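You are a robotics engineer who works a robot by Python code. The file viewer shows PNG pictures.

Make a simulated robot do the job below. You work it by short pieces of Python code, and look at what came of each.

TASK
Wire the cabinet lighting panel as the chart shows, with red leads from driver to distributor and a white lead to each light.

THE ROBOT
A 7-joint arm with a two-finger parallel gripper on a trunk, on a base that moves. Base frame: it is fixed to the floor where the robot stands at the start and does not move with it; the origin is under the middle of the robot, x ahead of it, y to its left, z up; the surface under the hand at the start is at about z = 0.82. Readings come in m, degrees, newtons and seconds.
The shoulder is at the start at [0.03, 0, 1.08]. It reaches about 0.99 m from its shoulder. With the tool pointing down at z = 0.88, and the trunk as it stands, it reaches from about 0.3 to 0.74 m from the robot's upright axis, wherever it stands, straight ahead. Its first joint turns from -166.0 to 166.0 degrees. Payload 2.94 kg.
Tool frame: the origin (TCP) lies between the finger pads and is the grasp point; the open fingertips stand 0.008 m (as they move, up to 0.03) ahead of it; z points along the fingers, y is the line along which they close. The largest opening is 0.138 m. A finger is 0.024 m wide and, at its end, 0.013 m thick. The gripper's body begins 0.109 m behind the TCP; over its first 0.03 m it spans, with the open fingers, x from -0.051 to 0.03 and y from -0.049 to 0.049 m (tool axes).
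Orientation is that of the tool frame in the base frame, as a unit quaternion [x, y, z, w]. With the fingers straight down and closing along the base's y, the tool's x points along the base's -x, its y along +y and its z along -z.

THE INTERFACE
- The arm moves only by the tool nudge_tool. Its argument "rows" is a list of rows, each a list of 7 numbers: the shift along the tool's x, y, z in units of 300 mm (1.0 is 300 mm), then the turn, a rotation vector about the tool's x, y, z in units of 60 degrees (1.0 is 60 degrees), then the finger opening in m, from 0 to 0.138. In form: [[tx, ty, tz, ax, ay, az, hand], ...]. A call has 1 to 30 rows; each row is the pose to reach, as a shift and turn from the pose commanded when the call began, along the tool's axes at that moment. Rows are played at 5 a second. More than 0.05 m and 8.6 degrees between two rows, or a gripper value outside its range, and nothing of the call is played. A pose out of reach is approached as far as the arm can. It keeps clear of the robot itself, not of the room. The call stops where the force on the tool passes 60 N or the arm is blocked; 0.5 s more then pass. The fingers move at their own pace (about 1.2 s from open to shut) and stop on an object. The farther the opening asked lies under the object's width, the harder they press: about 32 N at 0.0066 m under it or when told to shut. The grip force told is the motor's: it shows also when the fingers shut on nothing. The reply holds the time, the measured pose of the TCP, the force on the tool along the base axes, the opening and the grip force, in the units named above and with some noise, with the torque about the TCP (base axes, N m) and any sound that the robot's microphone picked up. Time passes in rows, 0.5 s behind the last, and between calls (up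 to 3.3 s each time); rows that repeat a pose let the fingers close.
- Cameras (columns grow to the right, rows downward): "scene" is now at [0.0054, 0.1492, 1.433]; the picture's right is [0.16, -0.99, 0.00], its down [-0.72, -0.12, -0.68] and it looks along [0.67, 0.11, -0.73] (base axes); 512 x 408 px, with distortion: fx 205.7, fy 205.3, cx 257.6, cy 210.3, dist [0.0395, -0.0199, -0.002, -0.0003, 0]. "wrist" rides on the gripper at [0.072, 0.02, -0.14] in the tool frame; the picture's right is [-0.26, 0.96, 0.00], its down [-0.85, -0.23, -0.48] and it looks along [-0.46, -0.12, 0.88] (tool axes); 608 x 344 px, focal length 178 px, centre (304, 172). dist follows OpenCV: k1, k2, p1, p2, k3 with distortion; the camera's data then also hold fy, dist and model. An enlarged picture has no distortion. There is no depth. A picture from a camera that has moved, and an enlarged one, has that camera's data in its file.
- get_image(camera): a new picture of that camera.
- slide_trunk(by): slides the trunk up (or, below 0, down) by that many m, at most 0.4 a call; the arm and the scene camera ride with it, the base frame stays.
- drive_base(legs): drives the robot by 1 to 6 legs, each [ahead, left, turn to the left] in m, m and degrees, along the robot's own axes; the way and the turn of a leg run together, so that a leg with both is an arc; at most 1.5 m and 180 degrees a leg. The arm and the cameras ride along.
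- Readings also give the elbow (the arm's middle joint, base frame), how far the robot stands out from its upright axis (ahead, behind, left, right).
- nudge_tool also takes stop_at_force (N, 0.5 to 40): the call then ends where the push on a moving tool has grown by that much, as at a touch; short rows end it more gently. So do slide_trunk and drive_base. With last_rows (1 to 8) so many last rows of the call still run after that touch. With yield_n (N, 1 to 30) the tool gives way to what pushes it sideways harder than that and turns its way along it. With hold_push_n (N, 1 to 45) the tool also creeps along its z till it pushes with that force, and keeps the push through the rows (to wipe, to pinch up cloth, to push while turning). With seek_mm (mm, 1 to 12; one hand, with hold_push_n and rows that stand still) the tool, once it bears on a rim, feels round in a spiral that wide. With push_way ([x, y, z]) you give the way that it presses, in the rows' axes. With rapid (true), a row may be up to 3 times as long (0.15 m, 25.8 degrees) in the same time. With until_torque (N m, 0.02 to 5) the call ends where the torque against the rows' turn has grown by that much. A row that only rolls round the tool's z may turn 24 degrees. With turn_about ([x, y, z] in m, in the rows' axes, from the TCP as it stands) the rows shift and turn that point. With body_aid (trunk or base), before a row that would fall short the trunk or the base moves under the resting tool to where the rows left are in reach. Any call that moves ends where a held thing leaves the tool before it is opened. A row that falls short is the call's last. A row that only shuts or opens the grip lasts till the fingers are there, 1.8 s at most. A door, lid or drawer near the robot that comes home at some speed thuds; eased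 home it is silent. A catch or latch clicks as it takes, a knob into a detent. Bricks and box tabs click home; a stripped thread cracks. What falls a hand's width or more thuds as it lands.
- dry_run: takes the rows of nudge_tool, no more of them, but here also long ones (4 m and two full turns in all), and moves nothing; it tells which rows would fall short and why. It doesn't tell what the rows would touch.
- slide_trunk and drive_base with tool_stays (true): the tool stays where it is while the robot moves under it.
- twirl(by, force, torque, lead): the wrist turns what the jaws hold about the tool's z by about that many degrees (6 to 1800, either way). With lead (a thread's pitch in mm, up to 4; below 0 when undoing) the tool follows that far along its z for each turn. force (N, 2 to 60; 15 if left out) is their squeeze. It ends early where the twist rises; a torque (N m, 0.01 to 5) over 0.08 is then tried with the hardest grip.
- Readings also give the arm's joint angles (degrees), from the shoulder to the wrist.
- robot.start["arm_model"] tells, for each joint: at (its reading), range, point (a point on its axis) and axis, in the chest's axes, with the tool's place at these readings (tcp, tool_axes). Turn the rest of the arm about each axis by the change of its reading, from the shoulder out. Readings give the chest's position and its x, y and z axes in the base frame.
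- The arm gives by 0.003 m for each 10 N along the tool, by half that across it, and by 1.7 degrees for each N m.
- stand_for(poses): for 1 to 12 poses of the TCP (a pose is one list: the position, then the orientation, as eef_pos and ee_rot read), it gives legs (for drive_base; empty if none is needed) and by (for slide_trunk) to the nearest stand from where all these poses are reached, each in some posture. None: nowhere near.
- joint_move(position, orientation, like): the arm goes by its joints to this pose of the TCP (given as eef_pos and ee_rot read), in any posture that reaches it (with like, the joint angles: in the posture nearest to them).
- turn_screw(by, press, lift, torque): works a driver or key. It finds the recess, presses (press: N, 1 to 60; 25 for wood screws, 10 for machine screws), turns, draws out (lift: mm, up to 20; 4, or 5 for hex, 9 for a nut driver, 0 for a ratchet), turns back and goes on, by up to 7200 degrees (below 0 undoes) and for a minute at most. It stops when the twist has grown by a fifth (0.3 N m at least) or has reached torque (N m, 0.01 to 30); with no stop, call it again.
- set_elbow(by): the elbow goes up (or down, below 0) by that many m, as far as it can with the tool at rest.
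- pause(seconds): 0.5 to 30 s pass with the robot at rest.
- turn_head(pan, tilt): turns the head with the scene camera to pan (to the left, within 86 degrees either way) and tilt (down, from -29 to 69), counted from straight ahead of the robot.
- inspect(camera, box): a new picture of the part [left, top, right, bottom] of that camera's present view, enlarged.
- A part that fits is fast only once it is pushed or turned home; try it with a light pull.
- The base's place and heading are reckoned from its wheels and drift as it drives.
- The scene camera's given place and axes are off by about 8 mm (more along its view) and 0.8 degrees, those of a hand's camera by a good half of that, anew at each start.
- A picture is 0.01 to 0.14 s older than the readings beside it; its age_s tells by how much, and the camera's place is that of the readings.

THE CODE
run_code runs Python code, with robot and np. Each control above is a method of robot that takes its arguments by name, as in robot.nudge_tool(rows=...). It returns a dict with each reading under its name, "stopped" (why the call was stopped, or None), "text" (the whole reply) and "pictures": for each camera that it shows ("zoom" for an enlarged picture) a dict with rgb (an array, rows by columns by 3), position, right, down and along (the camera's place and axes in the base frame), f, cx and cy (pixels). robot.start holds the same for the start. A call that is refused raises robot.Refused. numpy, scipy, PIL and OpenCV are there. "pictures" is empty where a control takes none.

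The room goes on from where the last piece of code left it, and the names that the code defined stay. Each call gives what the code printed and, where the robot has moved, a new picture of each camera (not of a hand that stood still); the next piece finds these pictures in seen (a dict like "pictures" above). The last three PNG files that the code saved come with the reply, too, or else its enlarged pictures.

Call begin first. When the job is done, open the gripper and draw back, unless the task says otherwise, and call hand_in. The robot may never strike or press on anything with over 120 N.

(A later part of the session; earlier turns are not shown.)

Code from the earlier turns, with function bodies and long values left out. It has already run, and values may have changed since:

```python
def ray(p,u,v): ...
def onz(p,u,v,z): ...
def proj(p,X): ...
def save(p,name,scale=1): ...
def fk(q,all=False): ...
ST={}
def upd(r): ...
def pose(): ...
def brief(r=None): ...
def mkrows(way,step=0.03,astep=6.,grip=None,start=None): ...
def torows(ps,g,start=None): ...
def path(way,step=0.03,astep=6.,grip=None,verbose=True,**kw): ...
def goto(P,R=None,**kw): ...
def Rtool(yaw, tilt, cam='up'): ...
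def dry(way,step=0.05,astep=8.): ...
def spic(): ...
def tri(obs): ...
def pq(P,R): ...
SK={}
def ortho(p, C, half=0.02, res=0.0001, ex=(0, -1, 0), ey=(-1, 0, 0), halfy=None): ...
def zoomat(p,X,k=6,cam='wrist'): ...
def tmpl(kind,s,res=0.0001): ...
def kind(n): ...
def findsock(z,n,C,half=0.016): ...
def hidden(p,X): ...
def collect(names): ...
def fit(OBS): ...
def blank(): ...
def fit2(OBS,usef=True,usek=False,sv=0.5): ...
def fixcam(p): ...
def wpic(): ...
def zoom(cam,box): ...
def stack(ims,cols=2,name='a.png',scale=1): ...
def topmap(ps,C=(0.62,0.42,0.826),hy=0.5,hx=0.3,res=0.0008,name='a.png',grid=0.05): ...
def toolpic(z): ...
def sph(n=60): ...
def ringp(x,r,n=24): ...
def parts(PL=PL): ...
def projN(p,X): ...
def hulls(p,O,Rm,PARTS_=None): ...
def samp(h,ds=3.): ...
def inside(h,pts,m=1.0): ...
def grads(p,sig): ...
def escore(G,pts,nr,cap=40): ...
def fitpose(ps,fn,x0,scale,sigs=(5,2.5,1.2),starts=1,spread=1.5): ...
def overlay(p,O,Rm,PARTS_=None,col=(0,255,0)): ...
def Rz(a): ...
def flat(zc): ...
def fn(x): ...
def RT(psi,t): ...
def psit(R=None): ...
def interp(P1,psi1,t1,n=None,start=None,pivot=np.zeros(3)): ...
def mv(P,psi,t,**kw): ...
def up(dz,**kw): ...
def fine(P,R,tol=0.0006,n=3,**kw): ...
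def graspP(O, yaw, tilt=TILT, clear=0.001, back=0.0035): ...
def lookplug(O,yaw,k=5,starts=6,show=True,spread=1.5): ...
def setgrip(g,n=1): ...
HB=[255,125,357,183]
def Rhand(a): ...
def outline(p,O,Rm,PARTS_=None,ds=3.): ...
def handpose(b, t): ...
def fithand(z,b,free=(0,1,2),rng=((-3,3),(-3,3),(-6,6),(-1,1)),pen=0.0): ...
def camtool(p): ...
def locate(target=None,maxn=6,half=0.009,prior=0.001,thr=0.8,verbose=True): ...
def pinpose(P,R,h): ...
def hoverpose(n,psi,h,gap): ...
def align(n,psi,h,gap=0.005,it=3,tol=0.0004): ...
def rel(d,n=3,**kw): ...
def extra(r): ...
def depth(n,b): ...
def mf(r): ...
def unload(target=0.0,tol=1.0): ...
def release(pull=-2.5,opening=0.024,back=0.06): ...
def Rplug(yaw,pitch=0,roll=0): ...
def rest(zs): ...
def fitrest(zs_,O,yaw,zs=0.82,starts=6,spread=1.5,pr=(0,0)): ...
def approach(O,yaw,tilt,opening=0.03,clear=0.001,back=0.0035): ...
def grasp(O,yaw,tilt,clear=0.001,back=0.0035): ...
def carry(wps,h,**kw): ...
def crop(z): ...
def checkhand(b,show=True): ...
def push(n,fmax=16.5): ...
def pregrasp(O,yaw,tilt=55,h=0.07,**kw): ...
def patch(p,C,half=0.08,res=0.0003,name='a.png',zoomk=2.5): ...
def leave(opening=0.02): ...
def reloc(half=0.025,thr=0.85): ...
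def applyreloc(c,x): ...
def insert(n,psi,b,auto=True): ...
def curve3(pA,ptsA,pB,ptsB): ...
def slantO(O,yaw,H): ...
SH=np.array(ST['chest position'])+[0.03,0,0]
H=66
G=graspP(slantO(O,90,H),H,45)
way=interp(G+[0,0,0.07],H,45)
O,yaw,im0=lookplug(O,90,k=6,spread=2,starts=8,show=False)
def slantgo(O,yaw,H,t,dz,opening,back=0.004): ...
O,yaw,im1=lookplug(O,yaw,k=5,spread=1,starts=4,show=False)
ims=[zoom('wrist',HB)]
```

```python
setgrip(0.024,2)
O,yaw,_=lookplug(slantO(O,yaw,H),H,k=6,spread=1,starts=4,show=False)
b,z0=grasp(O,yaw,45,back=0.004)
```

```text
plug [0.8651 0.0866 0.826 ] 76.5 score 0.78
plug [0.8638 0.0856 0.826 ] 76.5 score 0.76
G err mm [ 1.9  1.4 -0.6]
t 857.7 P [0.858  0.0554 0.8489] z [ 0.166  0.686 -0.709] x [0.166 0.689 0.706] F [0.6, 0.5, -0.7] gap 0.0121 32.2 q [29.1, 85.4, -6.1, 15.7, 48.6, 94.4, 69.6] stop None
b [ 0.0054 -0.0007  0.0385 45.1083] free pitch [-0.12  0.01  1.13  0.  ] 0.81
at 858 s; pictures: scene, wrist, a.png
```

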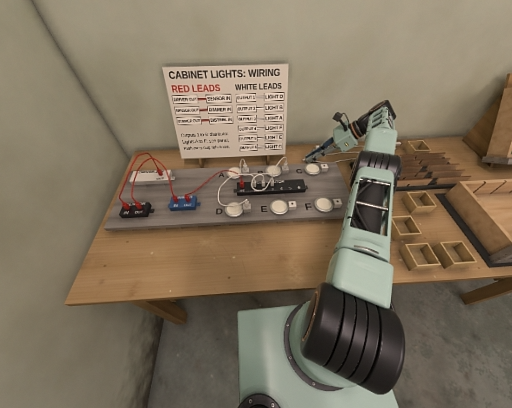

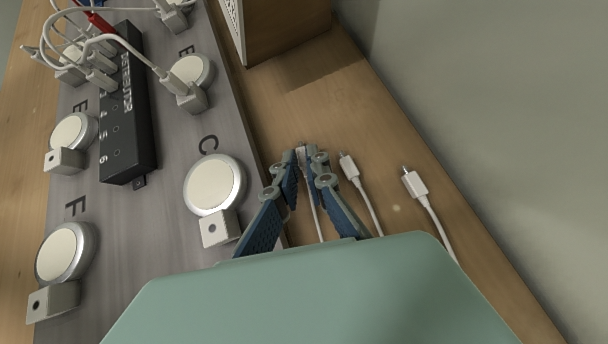

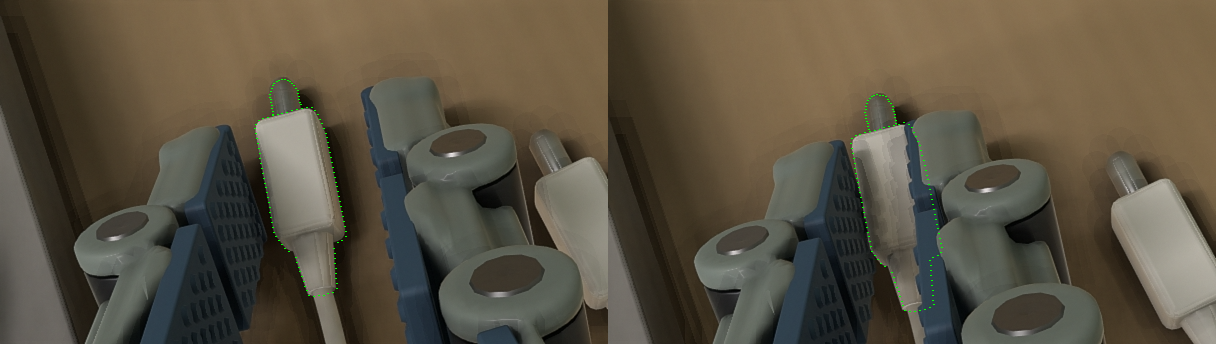

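```python
way=carry([([0.862,0.09,0.87],68,45),([0.868,0.11,0.98],62,50),([0.875,0.11,1.08],58,55)],b); dry(way)
r=path(way,step=0.01); print(ST['elbow'])
s=spic(); z2=zoomat(s,[0.86,-0.05,0.95],3,'scene'); save(z2,'b.png')
```

```text
every row is in reach
t 864.2 P [0.8573 0.0798 1.0985] z [ 0.433  0.697 -0.572] x [0.303 0.485 0.82 ] F [0.4, 0.1, -0.8] gap 0.0121 31.7 q [29.4, 47.5, -4.8, 55.4, 59.1, 84.4, 78.2] stop None
[0.4491, 0.0796, 1.3015]
at 864 s; pictures: scene, wrist, b.png
```

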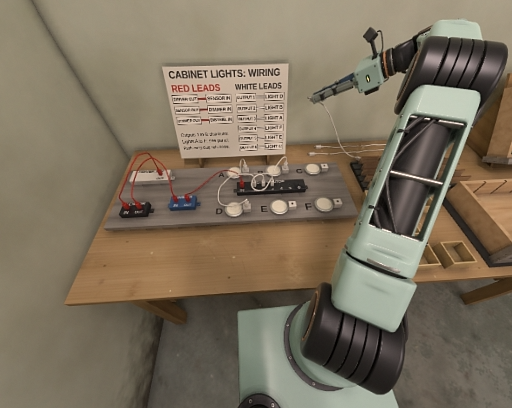

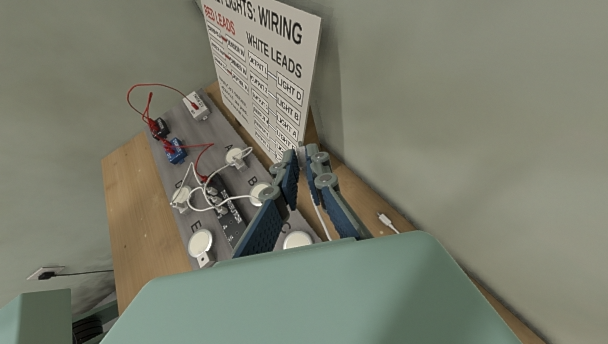

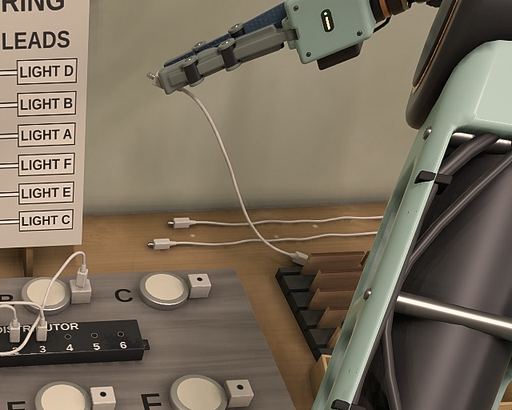

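```python
r=path(carry([([0.875,0.115,1.14],56,55)],b),step=0.008)
s=spic(); z1=zoomat(s,[0.84,0.0,0.95],3,'scene')
r=path(carry([([0.87,0.115,1.20],55,58),([0.84,0.11,1.26],55,58)],b),step=0.008); upd(robot.pause(seconds=1.5))
s=spic(); z2=zoomat(s,[0.82,0.03,1.05],2.3,'scene'); stack([z1,z2])
```

```text
t 866.5 P [0.8557 0.0842 1.1577] z [ 0.459  0.679 -0.573] x [0.321 0.475 0.82 ] F [-0.3, -0.1, 0.3] gap 0.0121 31.9 q [28.9, 43.7, -5.1, 52.6, 58.8, 86.1, 85.2] stop None
t 870.7 P [0.8217 0.0823 1.2761] z [ 0.487  0.691 -0.533] x [0.306 0.437 0.846] F [0.4, 0.3, -0.3] gap 0.0121 32.2 q [32.4, 38.2, -3.9, 44.6, 60.6, 94.3, 95.8] stop None
at 873 s; pictures: scene, wrist, a.png
```

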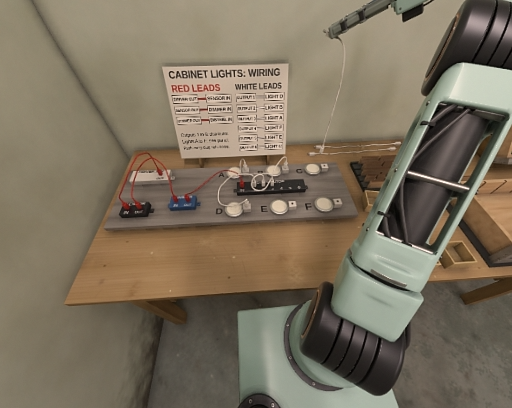

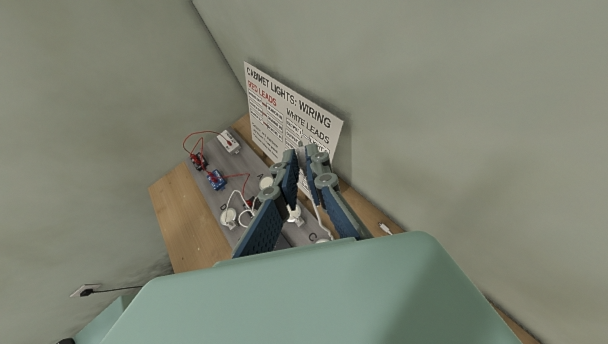

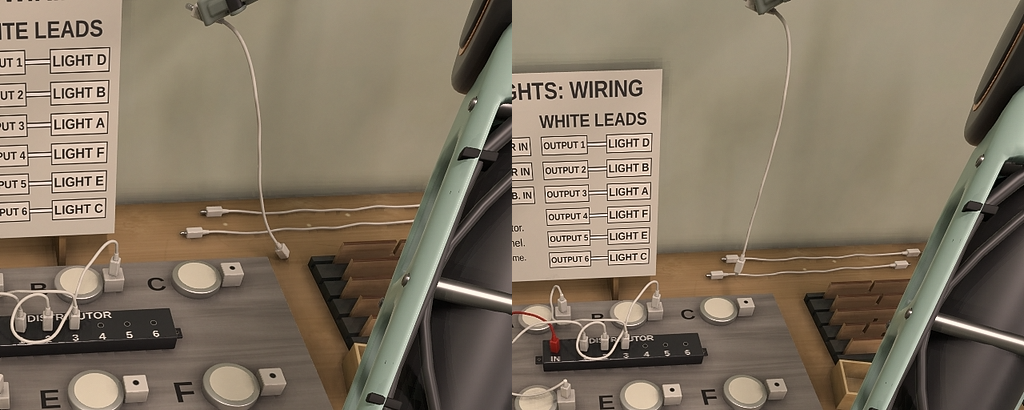

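```python
way=carry([([0.70,0.10,1.27],70,45),([0.53,0.12,1.25],100,20)],b); dry(way)
r=path(way,step=0.012)
way=carry([([0.51,0.16,1.20],170,10),([0.49,0.24,1.17],262,10)],b); dry(way)
r=path(way,step=0.012,astep=4); upd(robot.pause(seconds=2)); print(ST['elbow'])
s=spic(); z2=zoomat(s,[0.5,0.3,0.95],2,'scene'); save(z2,'a.png')
```

```text
every row is in reach
t 880.2 P [0.5356 0.1026 1.2851] z [-0.056  0.34  -0.939] x [-0.163  0.924  0.345] F [0.3, 0.0, -1.0] gap 0.0121 31.9 q [54.2, 7.9, 26.8, 70.7, 13.6, 114.2, 56.4] stop None
every row is in reach
t 896.4 P [0.4922 0.2541 1.2078] z [-0.02  -0.174 -0.985] x [-0.133 -0.976  0.175] F [-0.2, -0.6, 0.6] gap 0.0121 32.1 q [-42.5, -13.7, -22.3, 102.1, -14.2, 95.2, -62.4] stop None
[0.1697, 0.1843, 1.439]
at 899 s; pictures: scene, wrist, a.png
```

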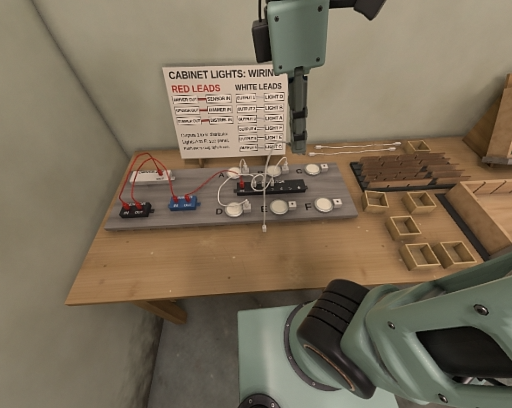

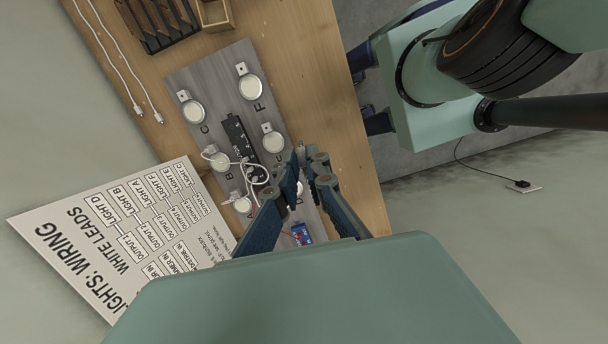

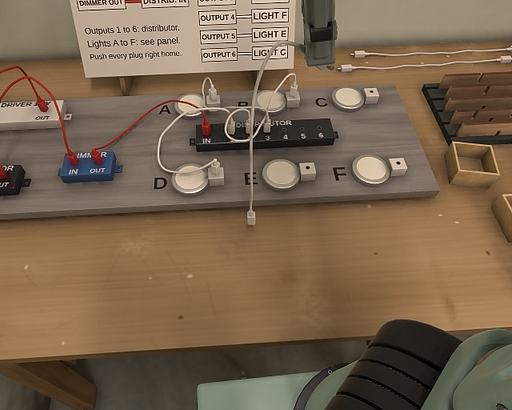

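```python
o,d=ray(s,264,231); print(o+d*(0.50-o[0])/d[0])
way=carry([([0.44,0.39,1.15],262,5)],b); dry(way); r=path(way,step=0.01); upd(robot.pause(seconds=1.5))
s=spic(); z1=zoomat(s,[0.48,0.38,0.93],2,'scene')
way=carry([([0.44,0.38,1.115],262,5),([0.44,0.33,1.10],262,0),([0.45,0.26,1.06],262,-5),([0.47,0.17,0.98],260,-15)],b); dry(way); r=path(way,step=0.008); print(ST['elbow'])
s=spic(); z2=zoomat(s,[0.5,0.33,0.88],2,'scene'); stack([z1,z2])
```

```text
[0.5    0.3068 0.9038]
every row is in reach
t 903.2 P [0.4393 0.3975 1.1883] z [-0.015 -0.09  -0.996] x [-0.136 -0.986  0.091] F [1.0, -0.1, -0.3] gap 0.0121 32.0 q [-48.3, -12.0, -7.6, 104.5, -5.0, 91.4, -41.6] stop None
every row is in reach
t 917.0 P [0.4703 0.1666 1.0195] z [ 0.05   0.255 -0.966] x [-0.165 -0.952 -0.259] F [1.6, -0.4, -0.1] gap 0.0121 31.9 q [-47.0, -23.7, -60.8, 132.0, -6.4, 60.5, -88.9] stop None
[0.1331, 0.1133, 1.4195]
at 917 s; pictures: scene, wrist, a.png
```

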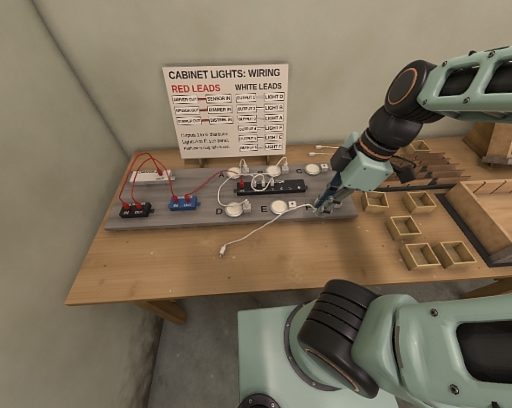

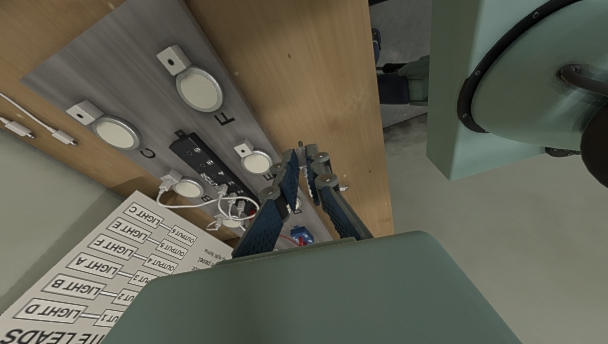

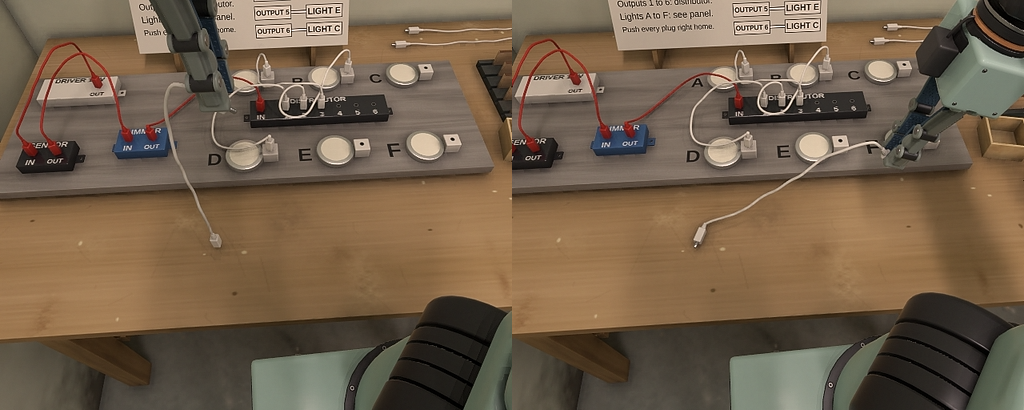

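```python
r=upd(robot.set_elbow(by=0.1)); brief()
way=carry([([0.56,0.17,0.96],255,-30),([0.66,0.17,0.93],250,None),([0.678,0.18,0.895],250,None)],b); dry(way); r=path(way,step=0.01); print(ST['elbow'])
s=spic(); z1=zoomat(s,[0.58,0.28,0.88],3,'scene')
h,t,sc,im=checkhand(b)
r=path(carry([([SK['d4'][0],SK['d4'][1],0.892],250,None)],b),step=0.005,stop_at_force=3)
s=spic(); z2=zoomat(s,[0.68,0.23,0.9],5,'scene'); stack([z1,z2],name='b.png'); stack([im],1)
```

```text
t 917.9 P [0.4702 0.1664 1.0194] z [ 0.051  0.257 -0.965] x [-0.171 -0.95  -0.262] F [0.3, -0.1, 0.8] gap 0.0121 32.3 q [-31.7, -15.9, -51.2, 132.0, 3.3, 60.3, -100.3] stop None
every row is in reach
t 924.2 P [0.6702 0.1584 0.9255] z [ 0.243  0.666 -0.706] x [-0.236 -0.665 -0.708] F [0.3, 0.7, 0.6] gap 0.0121 32.2 q [-2.9, 42.0, -45.1, 107.3, 71.0, 83.5, -147.6] stop None
[0.4592, 0.2148, 1.3308]
hand [ 0.0058 -0.0006  0.0382 46.7174] dy,dpitch [0.09 1.61] sc 0.64
t 926.7 P [0.68   0.1992 0.9224] z [ 0.238  0.665 -0.708] x [-0.244 -0.664 -0.707] F [-0.7, -0.2, 0.5] gap 0.0121 32.3 q [-7.9, 41.0, -44.5, 109.2, 73.2, 80.5, -144.9] stop None
at 927 s; pictures: scene, wrist, b.png, a.png
```

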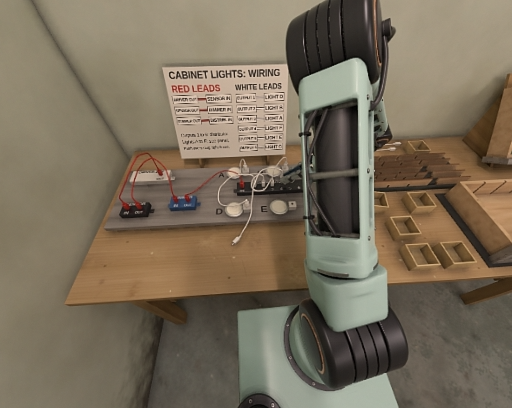

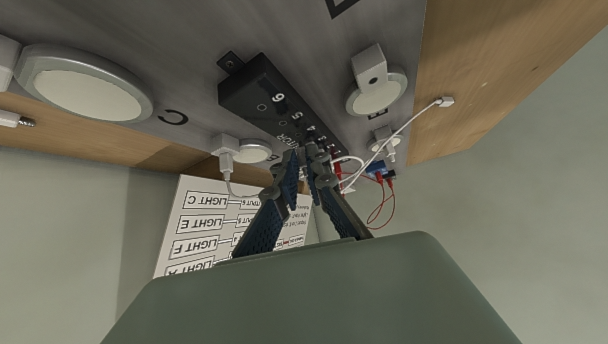

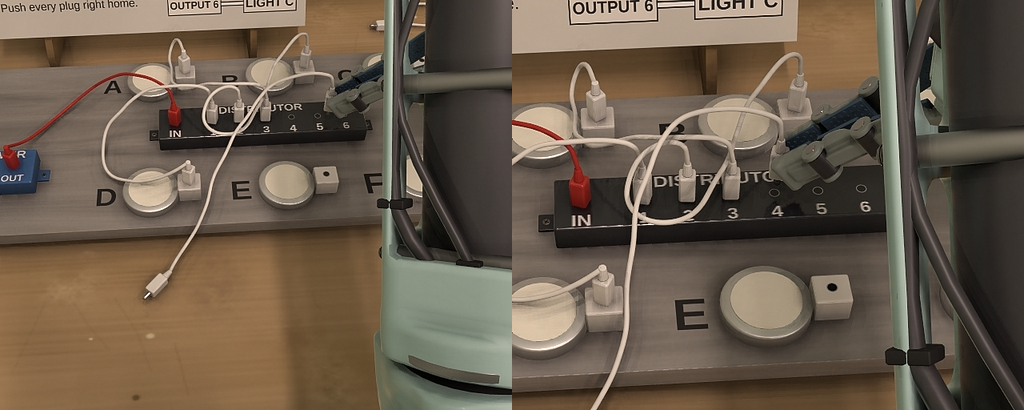

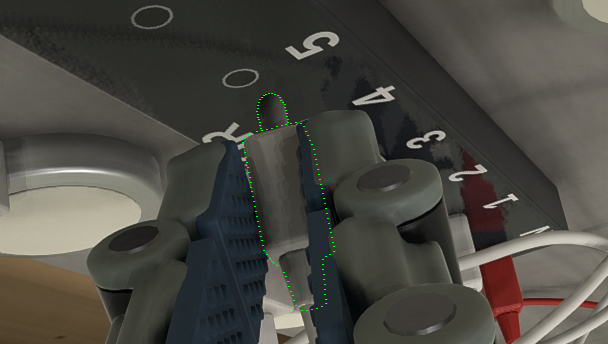

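```python
ok=insert('d4',250,b)
if ok:
    leave(0.022)
    r=upd(robot.set_elbow(by=0.1)); brief()
```

```text
hand [ 0.0046 -0.0007  0.0391 41.5243] dy,dpitch [ 0.06 -3.58] sc 0.63
hand changed?
at 927 s; pictures: a.png
```

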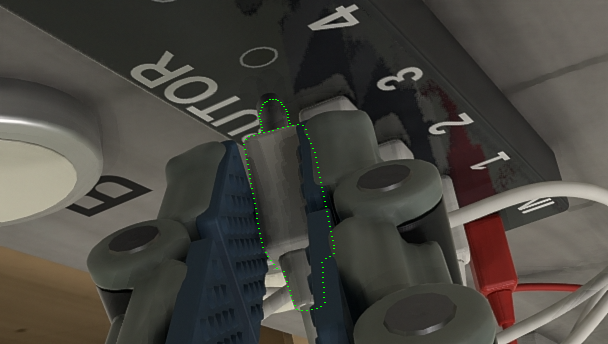

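```python
ok=insert('d4',250,b,auto=False)
if ok:
    leave(0.022)
    r=upd(robot.set_elbow(by=0.1)); brief()
```

```text
hand [ 0.0046 -0.0007  0.0391 41.5094] dy,dpitch [ 0.06 -3.6 ] sc 0.63
hand changed?
seen [('d4', 0.94), ('d5', 0.94), ('d6', 0.95), ('E', 0.99)] shift mm [-1.22 -0.78 -0.96] res [0.05, 0.05, 0.09, 0.1]
tip error mm [ 1.2   1.34 -0.66] axis [-0.     0.004 -1.   ]
seen [('d4', 0.9), ('d5', 0.91), ('d6', 0.93), ('E', 0.99)] shift mm [-0.68 -1.52  0.03] res [0.12, 0.04, 0.12, 0.12]
tip error mm [-0.28 -1.06  0.49] axis [-0.003  0.004 -1.   ]
seen [('d4', 0.92), ('d5', 0.93), ('d6', 0.95), ('E', 0.99)] shift mm [-1.19 -1.45 -0.86] res [0.08, 0.01, 0.09, 0.15]
tip error mm [-0.24  0.02  0.53] axis [-0.004  0.005 -1.   ]
3.0:-0.3/0.3 5.9:1.2/0.9 7.4:2.7/0.2 8.5:3.7/0.0 8.3:6.5/1.1 10.8:9.1/1.5 12.0:7.7/1.9* 13.9:8.5/0.3 14.0:11.2/0.4 14.1:15.8/1.1 14.2:19.9/1.4 ['snap'] None
OK
unloaded [0.58 0.42 0.34] pull [-0.32  0.1  -2.56] rise mm 0.1 None
t 951.3 P [0.6649 0.1576 0.9441] z [ 0.246  0.673 -0.697] x [-0.239 -0.655 -0.717] F [-0.1, -0.5, 0.4] gap 0.022 0.0 q [-3.5, 40.1, -46.6, 107.6, 69.9, 85.1, -146.2] stop None
t 952.8 P [0.6557 0.1323 1.0021] z [ 0.245  0.673 -0.698] x [-0.24  -0.656 -0.716] F [0.5, -0.5, 0.2] gap 0.0401 0.1 q [-2.5, 35.3, -50.2, 103.9, 64.6, 90.5, -141.5] stop None
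t 954.0 P [0.6557 0.132  1.0021] z [ 0.246  0.673 -0.697] x [-0.239 -0.655 -0.717] F [0.3, -0.4, 0.2] gap 0.0401 0.0 q [21.2, 27.0, -17.8, 103.9, 52.4, 77.5, -133.8] stop None
at 954 s; pictures: scene, wrist, a.png
```

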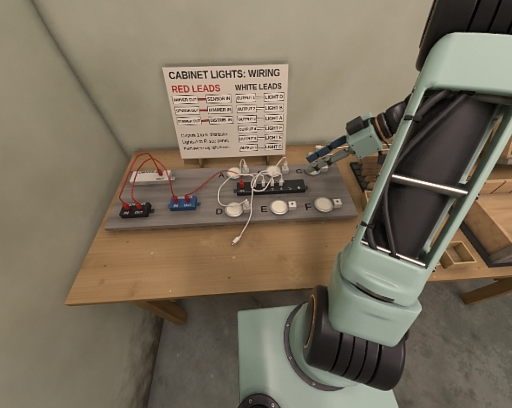

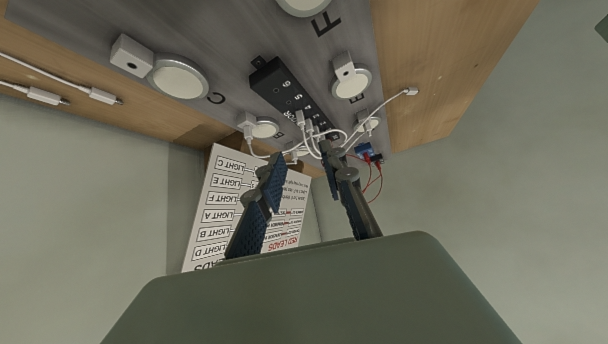

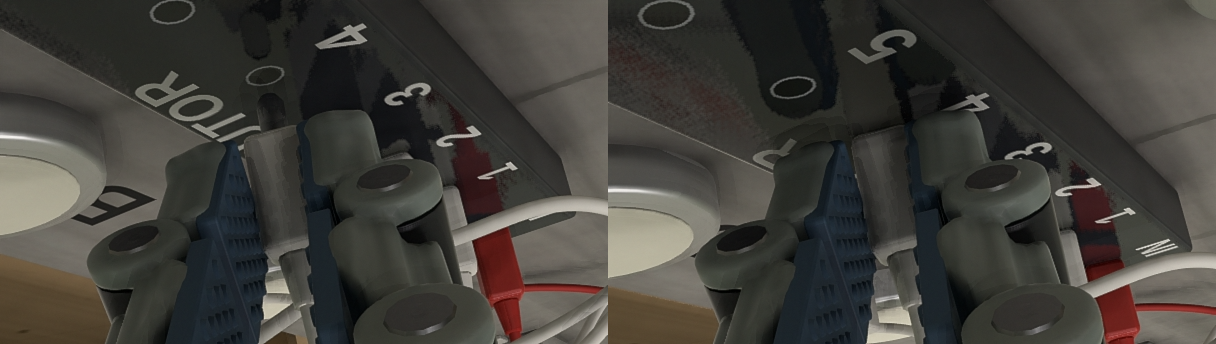

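```python
O=np.array([0.903,0.052,0.826]); H=55
mv([0.68,0.05,1.06],180,0); mv([0.74,0.02,1.05],100,20)
G=graspP(slantO(O,90,H),H,45)
way=interp(G+[0,0,0.07],H,45); dry(way+[(G,RT(H,45))])
r=path(way,step=0.02); print(ST['elbow'])
O,yaw,im0=lookplug(O,90,k=6,spread=2,starts=8,show=False)
slantgo(O,yaw,H,45,0.03,0.036)
O,yaw,im1=lookplug(O,yaw,k=5,spread=1,starts=4,show=False)
stack([im0,im1])
```

```text
t 957.7 P [0.6802 0.0491 1.0594] z [-0.002  0.    -1.   ] x [-1.     0.002  0.002] F [0.6, 0.5, -0.3] gap 0.0401 0.1 q [-4.6, 25.3, -34.2, 85.0, 14.5, 74.2, -31.3] stop None
t 961.1 P [0.7402 0.0202 1.051 ] z [-0.056  0.338 -0.94 ] x [-0.163  0.925  0.342] F [0.2, -0.1, -0.2] gap 0.0401 0.1 q [11.3, 49.4, -39.1, 51.1, 41.5, 102.5, 39.9] stop None
every row is in reach
t 965.6 P [0.8913 0.024  0.9191] z [ 0.405  0.581 -0.706] x [0.402 0.58  0.708] F [-0.6, 0.3, 0.0] gap 0.0401 0.1 q [21.8, 68.7, -28.0, 42.7, 72.3, 82.8, 73.2] stop None
[0.5169, 0.0853, 1.1829]
plug [0.9042 0.0526 0.826 ] 88.4 score 0.77
t 967.7 P [0.895  0.0233 0.8795] z [ 0.407  0.581 -0.705] x [0.402 0.578 0.71 ] F [-1.1, 0.0, 0.4] gap 0.0359 0.1 q [22.3, 72.3, -26.7, 41.9, 72.6, 80.4, 71.2] stop None
plug [0.9041 0.0548 0.826 ] 88.5 score 0.76
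at 968 s; pictures: scene, wrist, a.png
```

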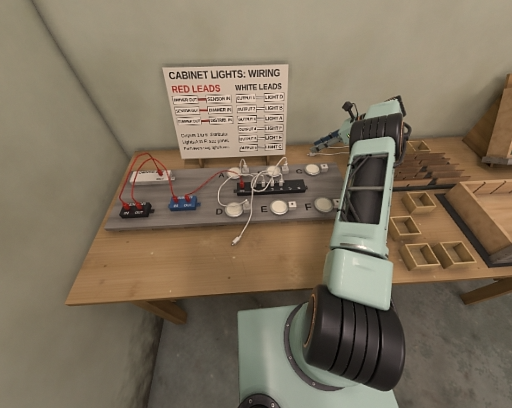

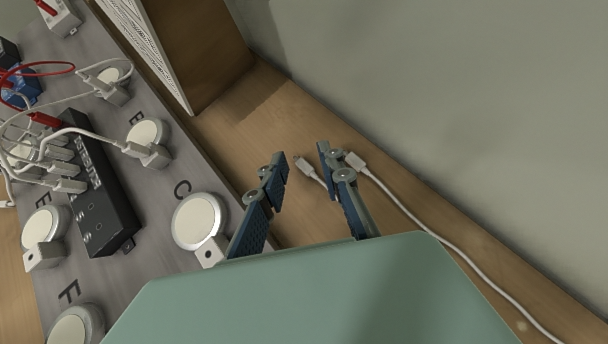

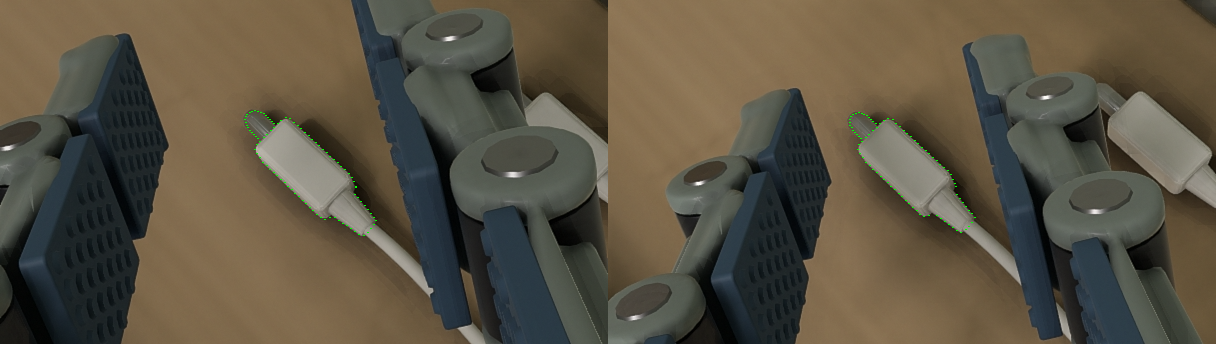

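```python
slantgo(O,yaw,H,45,0.01,0.032)
r=slantgo(O,yaw,H,45,0.0,0.032); rel([0,0,0],2)
ims=[zoom('wrist',HB)]
for g in (0.02,0.014,0.0):
    setgrip(g,3); print(ST['finger_gap'],ST['finger_force'],ST['contact_force']); ims.append(zoom('wrist',HB))
stack(ims)
```

```text
t 969.2 P [0.8901 0.0242 0.86  ] z [ 0.404  0.576 -0.711] x [0.411 0.58  0.704] F [0.4, -0.2, 0.2] gap 0.0317 0.0 q [22.0, 73.1, -26.3, 43.5, 72.6, 78.8, 69.8] stop None
t 970.1 P [0.8946 0.0261 0.85  ] z [ 0.402  0.576 -0.712] x [0.411 0.582 0.702] F [-0.4, -0.2, 0.8] gap 0.0317 0.0 q [22.1, 74.4, -25.9, 42.4, 72.6, 78.2, 69.8] stop None
0.0204 0.2 [0.3, -0.3, 1.3]
0.013 0.2 [0.1, -0.5, -0.1]
0.0119 25.7 [0.6, -0.6, 0.0]
at 974 s; pictures: scene, wrist, a.png
```

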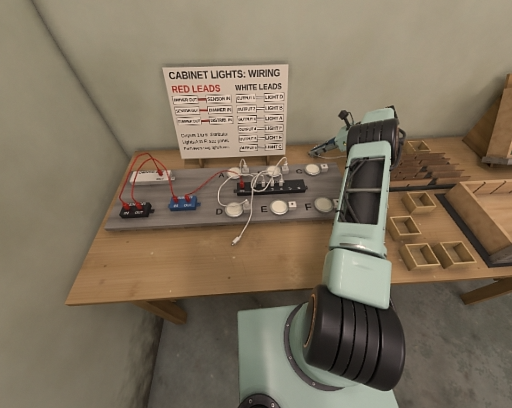

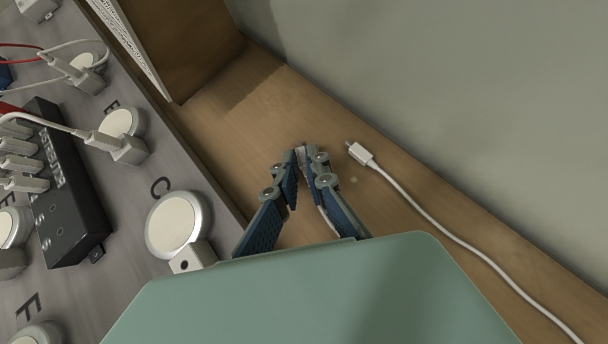

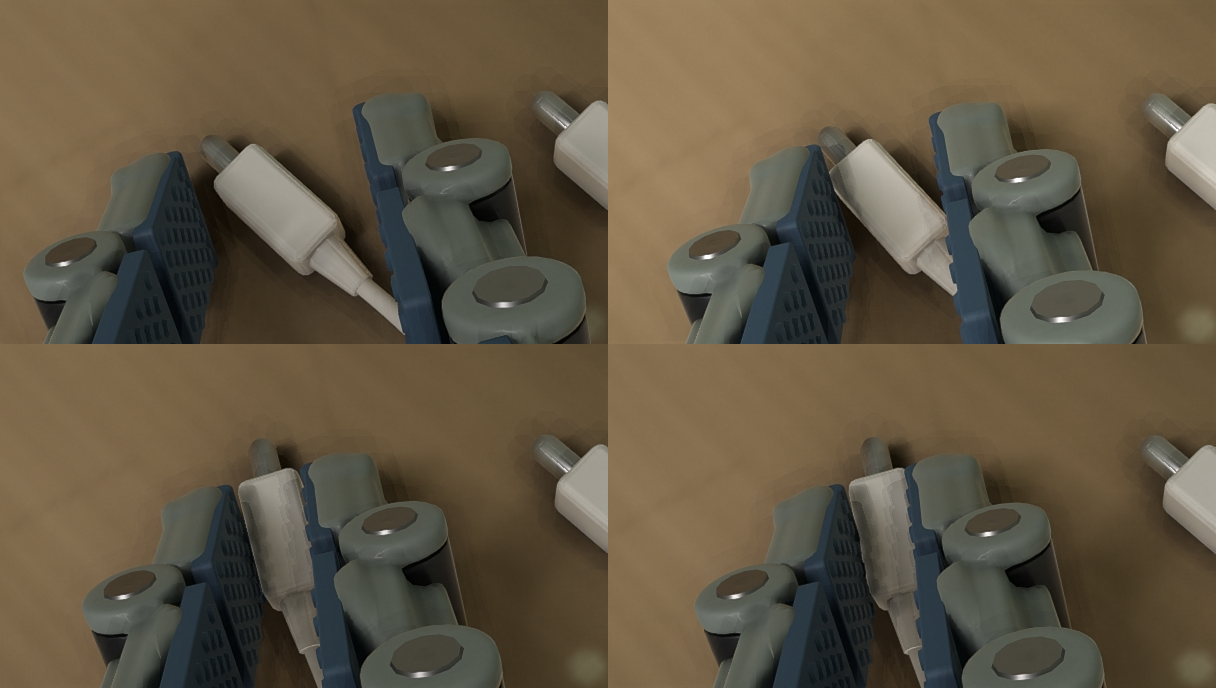

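```python
def heldpose(Og):
    rel([0,0,0],3); brief()
    z0=zoom('wrist',HB); Pc,Rg=camtool(z0); Pm=(pose()[0]+Pc)/2
    b=np.r_[Rg.T@(Og-Pm),90-psit(Rg)[1]]; b[1]=-0.0008
    h,t,sc,im=fithand(z0,b,(0,1),rng=((-6,6),(-2,2),(-6,6),(-1,1))); print('b',h,t.round(2),round(sc,2)); stack([im],1)
    return h,z0
b,z0=heldpose(slantO(O,yaw,H))
way=carry([([0.905,0.055,0.87],55,45),([0.89,0.10,0.98],55,50),([0.885,0.11,1.08],55,55)],b); dry(way)
r=path(way,step=0.01); print(ST['elbow'])
s=spic(); z1=zoomat(s,[0.84,0.0,0.95],3,'scene')
r=path(carry([([0.88,0.115,1.14],55,55),([0.87,0.115,1.20],55,58),([0.84,0.11,1.26],55,58)],b),step=0.008); upd(robot.pause(seconds=1.5))
s=spic(); z2=zoomat(s,[0.82,0.03,1.05],2.3,'scene'); stack([z1,z2],name='b.png')
```

```text
t 975.1 P [0.8942 0.0261 0.8489] z [ 0.404  0.575 -0.712] x [0.41  0.582 0.703] F [0.7, 0.1, 0.3] gap 0.0119 25.8 q [22.1, 74.3, -25.7, 42.7, 72.7, 78.0, 69.4] stop None
b [ 0.0058 -0.001   0.038  45.3853] [-0.44 -0.22  0.    0.  ] 0.79
every row is in reach
t 982.8 P [0.868  0.0817 1.0961] z [ 0.466  0.668 -0.58 ] x [0.336 0.472 0.815] F [-0.4, -0.1, -0.4] gap 0.0119 25.6 q [18.4, 48.6, -26.2, 57.4, 73.9, 88.1, 76.6] stop None
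[0.4703, 0.1222, 1.2984]
t 988.9 P [0.82   0.0794 1.2755] z [ 0.486  0.699 -0.525] x [0.3   0.43  0.851] F [0.6, 0.1, -0.5] gap 0.0119 25.6 q [23.4, 40.0, -26.2, 44.8, 75.7, 100.5, 92.9] stop None
at 991 s; pictures: scene, wrist, a.png, b.png
```

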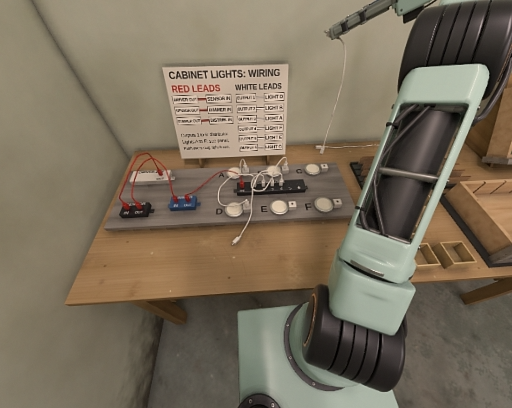

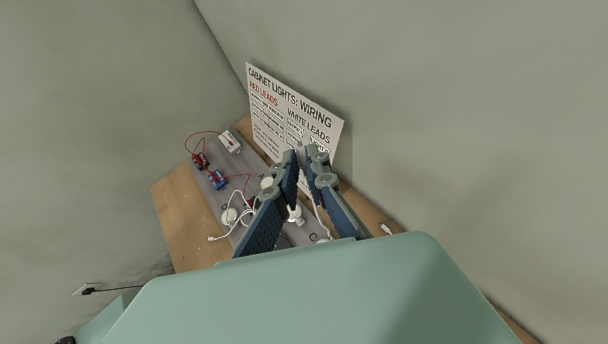

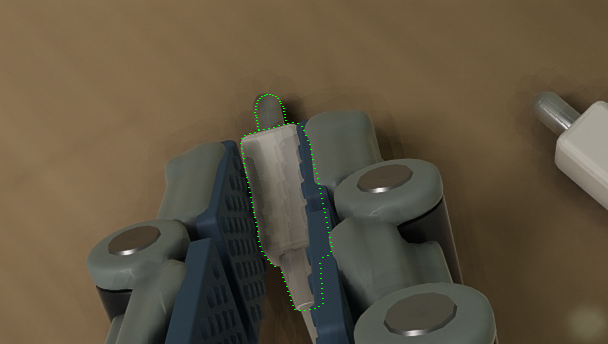

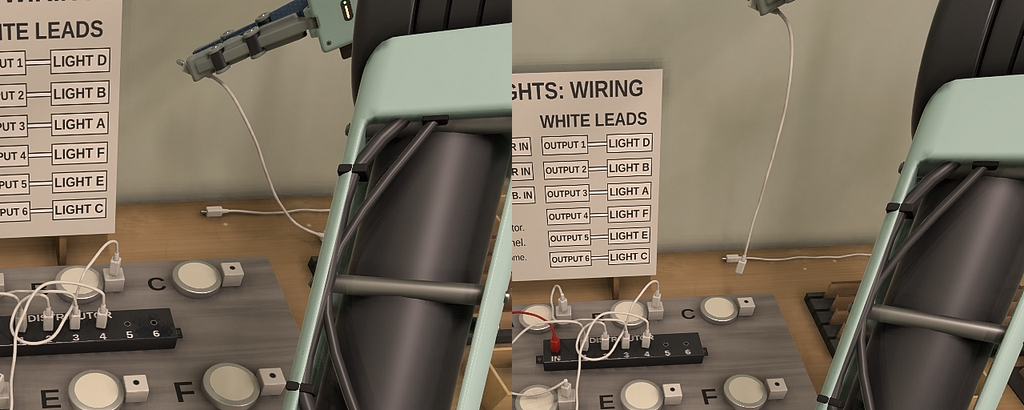

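```python
way=carry([([0.70,0.10,1.27],70,45),([0.53,0.12,1.25],100,20)],b); r=path(way,step=0.012)
way=carry([([0.50,0.14,1.20],170,10),([0.45,0.20,1.18],262,10),([0.425,0.235,1.15],262,5)],b)
r=path(way,step=0.012,astep=4); upd(robot.pause(seconds=2)); print(ST['elbow'])
s=spic(); z1=zoomat(s,[0.48,0.28,0.93],2,'scene')
way=carry([([0.425,0.225,1.115],262,5),([0.425,0.175,1.10],262,0),([0.44,0.10,1.06],262,-5),([0.47,0.02,0.98],260,-15)],b); dry(way); r=path(way,step=0.008); print(ST['elbow'])
s=spic(); z2=zoomat(s,[0.5,0.23,0.88],2,'scene'); stack([z1,z2])
```

```text
t 998.3 P [0.5349 0.1023 1.2835] z [-0.055  0.335 -0.941] x [-0.159  0.927  0.34 ] F [0.5, -1.1, 0.6] gap 0.0119 25.4 q [53.2, 7.5, 25.2, 71.3, 13.7, 113.7, 56.1] stop None
!! stopped: None err 0.0854 79.9
t 1006.2 P [0.5056 0.1492 1.2333] z [-0.175 -0.005 -0.985] x [-0.984 -0.036  0.175] F [0.0, -1.4, 0.2] gap 0.0119 25.7 q [45.6, -3.7, 31.3, 89.0, -1.0, 103.8, -17.2] stop None
[0.2194, 0.2361, 1.4428]
would fall short: row 1, 2, 3, 4, 5, 6, 7, 8, 9, 10, 11, 12, 13, 14, 15, 16, 17, 18, 19, 20, 21, 22, 23, 24, 25, 26 (row 1: the arm would meet the robot's body; short by 0.01 m and 5.0 degrees; another posture of the arm reaches the last pose; with body_aid the robot looks for a place from which the rows are in reach)
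!! stopped: None err 0.1421 80.1
t 1009.0 P [0.5055 0.1494 1.2334] z [-0.175 -0.005 -0.985] x [-0.984 -0.036  0.175] F [0.8, -0.3, -1.0] gap 0.0119 25.5 q [45.6, -3.7, 31.3, 89.0, -0.9, 103.8, -17.2] stop None
[0.2194, 0.2361, 1.4428]
at 1009 s; pictures: scene, wrist, a.png
```

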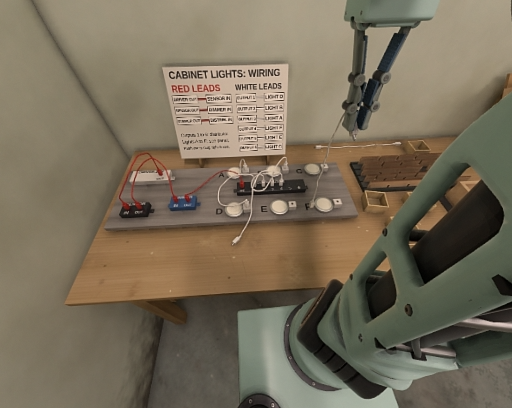

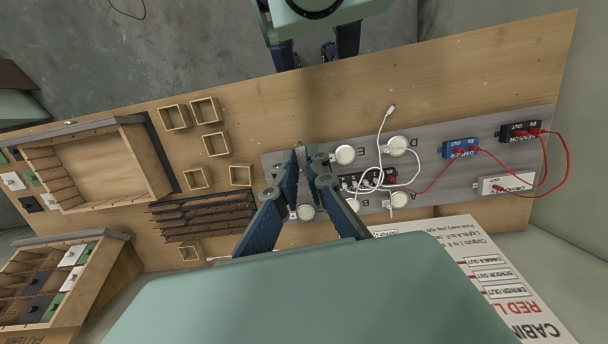

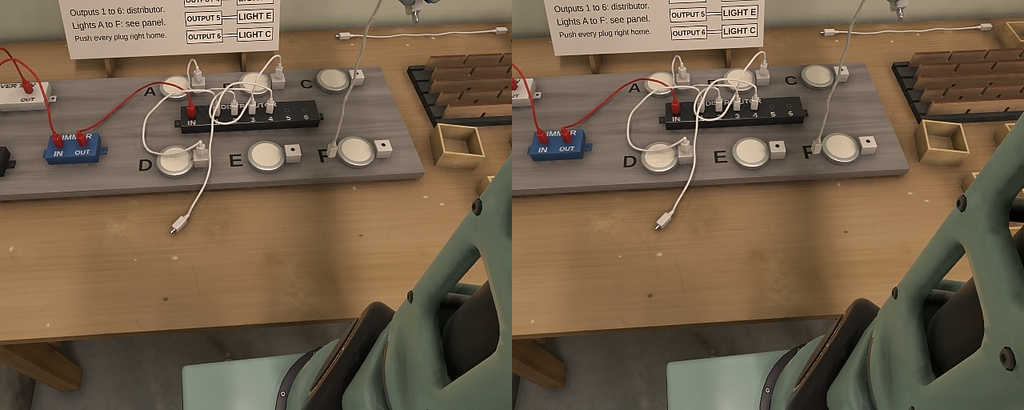

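```python
r=upd(robot.drive_base(legs=[[-0.09,0,0]],tool_stays=True)); print(r['robot x, y, heading'],r['stopped']); brief()
way=carry([([0.45,0.20,1.18],262,10),([0.425,0.235,1.15],262,5)],b); dry(way)
r=path(way,step=0.012,astep=4); upd(robot.pause(seconds=2)); print(ST['elbow'])
s=spic(); z1=zoomat(s,[0.48,0.28,0.93],2,'scene'); save(z1,'a.png')
```

```text
[0.0787, 0.2307, -0.6] None
t 1011.3 P [0.5058 0.1487 1.2334] z [-0.175 -0.003 -0.985] x [-0.984 -0.034  0.175] F [-0.5, 0.0, -0.1] gap 0.0119 25.3 q [40.1, 14.2, 39.9, 71.5, -9.9, 107.5, -5.0] stop None
every row is in reach
t 1021.7 P [0.4256 0.2446 1.188 ] z [-0.017 -0.084 -0.996] x [-0.136 -0.987  0.085] F [-0.1, 0.1, -0.4] gap 0.0119 25.7 q [-44.5, -12.3, -30.5, 102.9, -10.7, 89.8, -67.8] stop None
[0.0889, 0.1835, 1.4393]
at 1024 s; pictures: scene, wrist, a.png
```

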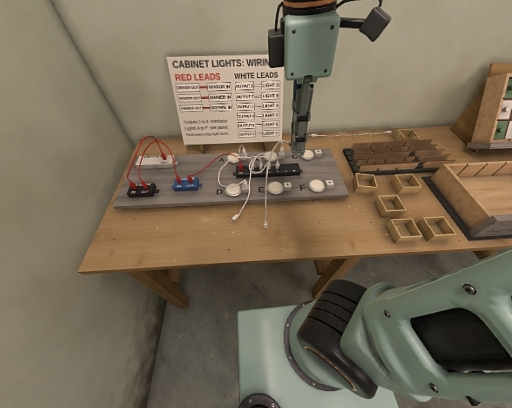

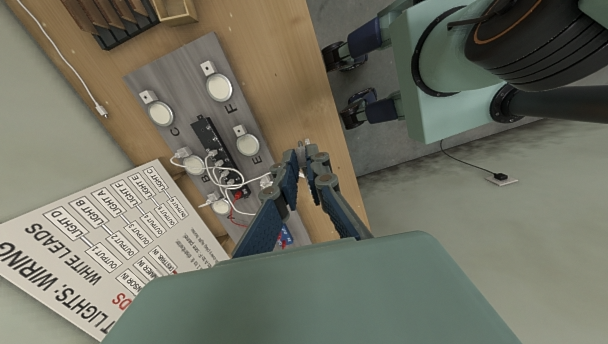

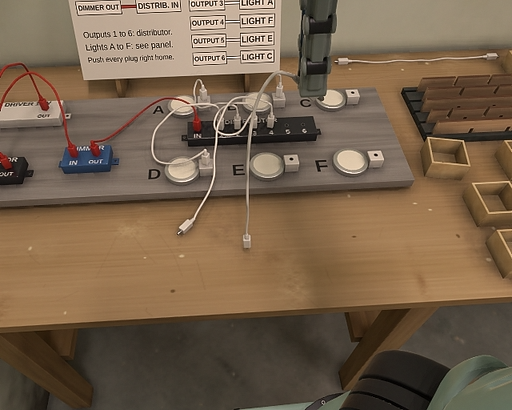

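```python
way=carry([([0.425,0.225,1.115],262,5),([0.425,0.175,1.10],262,0),([0.44,0.10,1.06],262,-5),([0.47,0.03,0.98],260,-15)],b); dry(way); r=path(way,step=0.008); print(ST['elbow'])
s=spic(); z1=zoomat(s,[0.5,0.23,0.88],2.5,'scene')
r=upd(robot.set_elbow(by=0.1))
way=carry([([0.56,0.10,0.96],255,-30),([0.66,0.135,0.93],250,None),([0.678,0.15,0.897],250,None)],b); dry(way); r=path(way,step=0.01); print(ST['elbow'])
s=spic(); z2=zoomat(s,[0.58,0.23,0.88],3,'scene'); stack([z1,z2],name='b.png')
p,dl,got=locate('d5',prior=0.005,half=0.014)
h,t,sc,im=checkhand(b); stack([im],1)
```

```text
every row is in reach
t 1033.5 P [0.4685 0.0269 1.0176] z [ 0.043  0.254 -0.966] x [-0.169 -0.951 -0.257] F [-0.4, -0.3, 0.5] gap 0.0119 26.0 q [-10.8, 22.8, -59.7, 106.2, 32.2, 75.0, -141.2] stop None
[0.268, 0.2284, 1.4075]
every row is in reach
t 1041.1 P [0.6691 0.1289 0.9262] z [ 0.246  0.667 -0.704] x [-0.243 -0.66  -0.711] F [-0.3, 0.3, 0.5] gap 0.0119 25.9 q [18.4, 45.2, -16.4, 85.7, 58.6, 75.4, -130.7] stop None
[0.372, 0.1299, 1.3105]
seen [('d5', 0.81), ('d6', 0.94), ('E', 1.0), ('C', 1.0)] shift mm [-2.54 -1.17 -1.15] res [0.05, 0.04, 0.05, 0.12]
hand [ 0.0063 -0.0009  0.0376 47.5169] dy,dpitch [0.13 2.13] sc 0.58
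at 1041 s; pictures: scene, wrist, b.png, a.png
```

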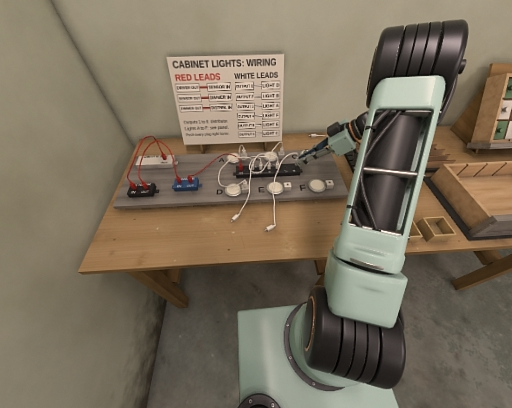

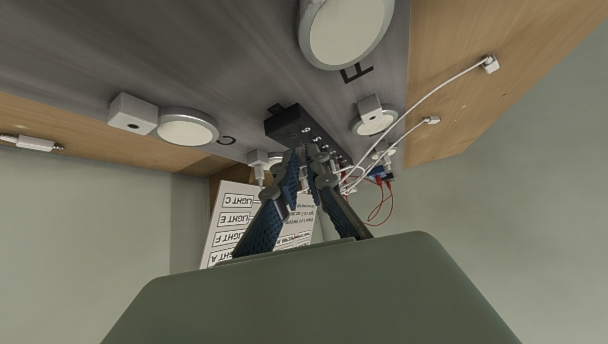

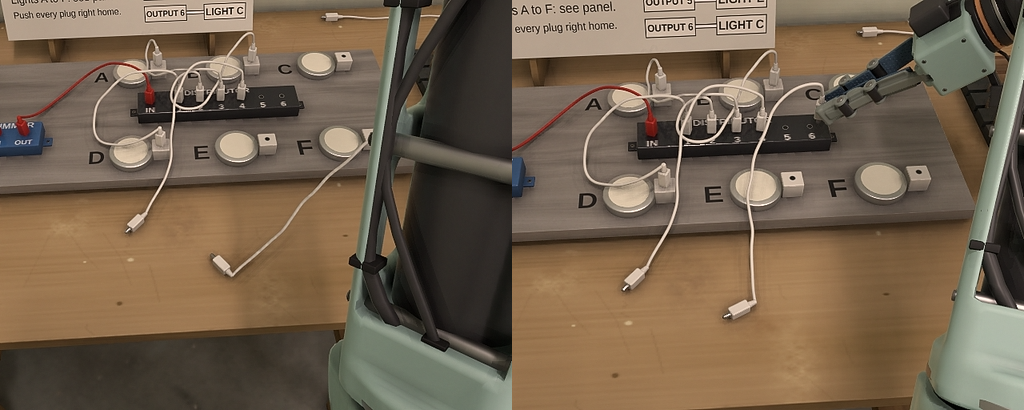

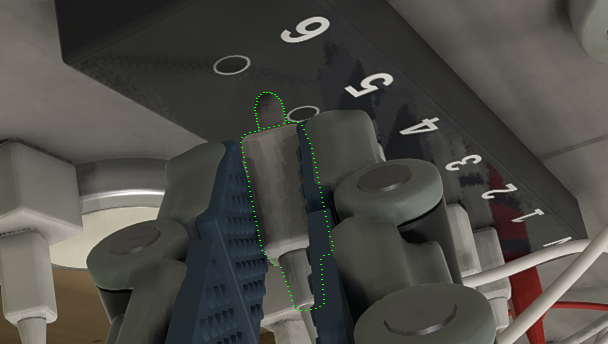

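```python
for n in SK: SK[n]=SK[n]+[0.0018,0.001,0]
r=path(carry([([SK['d5'][0],SK['d5'][1],0.893],250,None)],b),step=0.005,stop_at_force=3)
ok=insert('d5',250,b,auto=False)
if ok:
    leave(0.022)
    s=spic(); z2=zoomat(s,[0.58,0.23,0.88],3,'scene'); save(z2,'b.png')
```

```text
t 1043.4 P [0.681  0.1668 0.9238] z [ 0.237  0.671 -0.702] x [-0.241 -0.66  -0.712] F [0.3, 1.0, 0.2] gap 0.0119 25.6 q [15.4, 44.7, -14.7, 86.8, 59.3, 72.6, -128.7] stop None
hand [ 0.0063 -0.0008  0.0376 47.5771] dy,dpitch [0.25 2.19] sc 0.66
seen [('d5', 0.9), ('d6', 0.91), ('E', 0.99), ('C', 0.99)] shift mm [ 0.45  0.23 -0.02] res [0.05, 0.03, 0.1, 0.06]
tip error mm [-1.23 -0.12 -0.  ] axis [ 0.001  0.002 -1.   ]
seen [('d5', 0.93), ('d6', 0.94), ('E', 1.0), ('C', 0.99)] shift mm [ 0.79  0.98 -1.02] res [0.02, 0.01, 0.05, 0.24]
tip error mm [ 0.54 -0.46  0.35] axis [ 0.003  0.002 -1.   ]
seen [('d5', 0.92), ('d6', 0.93), ('E', 0.99), ('C', 0.99)] shift mm [-0.74  0.03 -0.26] res [0.06, 0.04, 0.12, 0.47]
tip error mm [-0.52 -0.42 -0.73] axis [ 0.003  0.001 -1.   ]
5.3:-0.3/0.3 6.1:1.1/1.6 8.8:2.4/2.7 9.0:4.5/1.3 10.8:5.8/2.6 12.5:8.7/3.8 13.4:9.6/3.5 16.5:7.9/3.6* 16.8:11.5/3.8 16.9:15.1/4.2 17.0:17.0/4.2 ['snap'] None
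OK
unloaded [-0.65 -0.17  0.02] pull [ 0.22 -0.03 -2.26] rise mm 0.1 None
t 1067.6 P [0.665  0.1246 0.9416] z [ 0.251  0.685 -0.684] x [-0.232 -0.644 -0.729] F [0.0, -0.7, -0.1] gap 0.022 0.0 q [19.9, 44.2, -15.7, 85.7, 58.5, 77.2, -130.8] stop None
t 1069.1 P [0.6542 0.0984 1.0012] z [ 0.253  0.685 -0.683] x [-0.233 -0.642 -0.73 ] F [0.0, -0.5, -0.5] gap 0.0402 0.0 q [21.3, 40.4, -18.3, 82.2, 56.2, 84.0, -127.1] stop None
at 1069 s; pictures: scene, wrist, a.png, b.png
```

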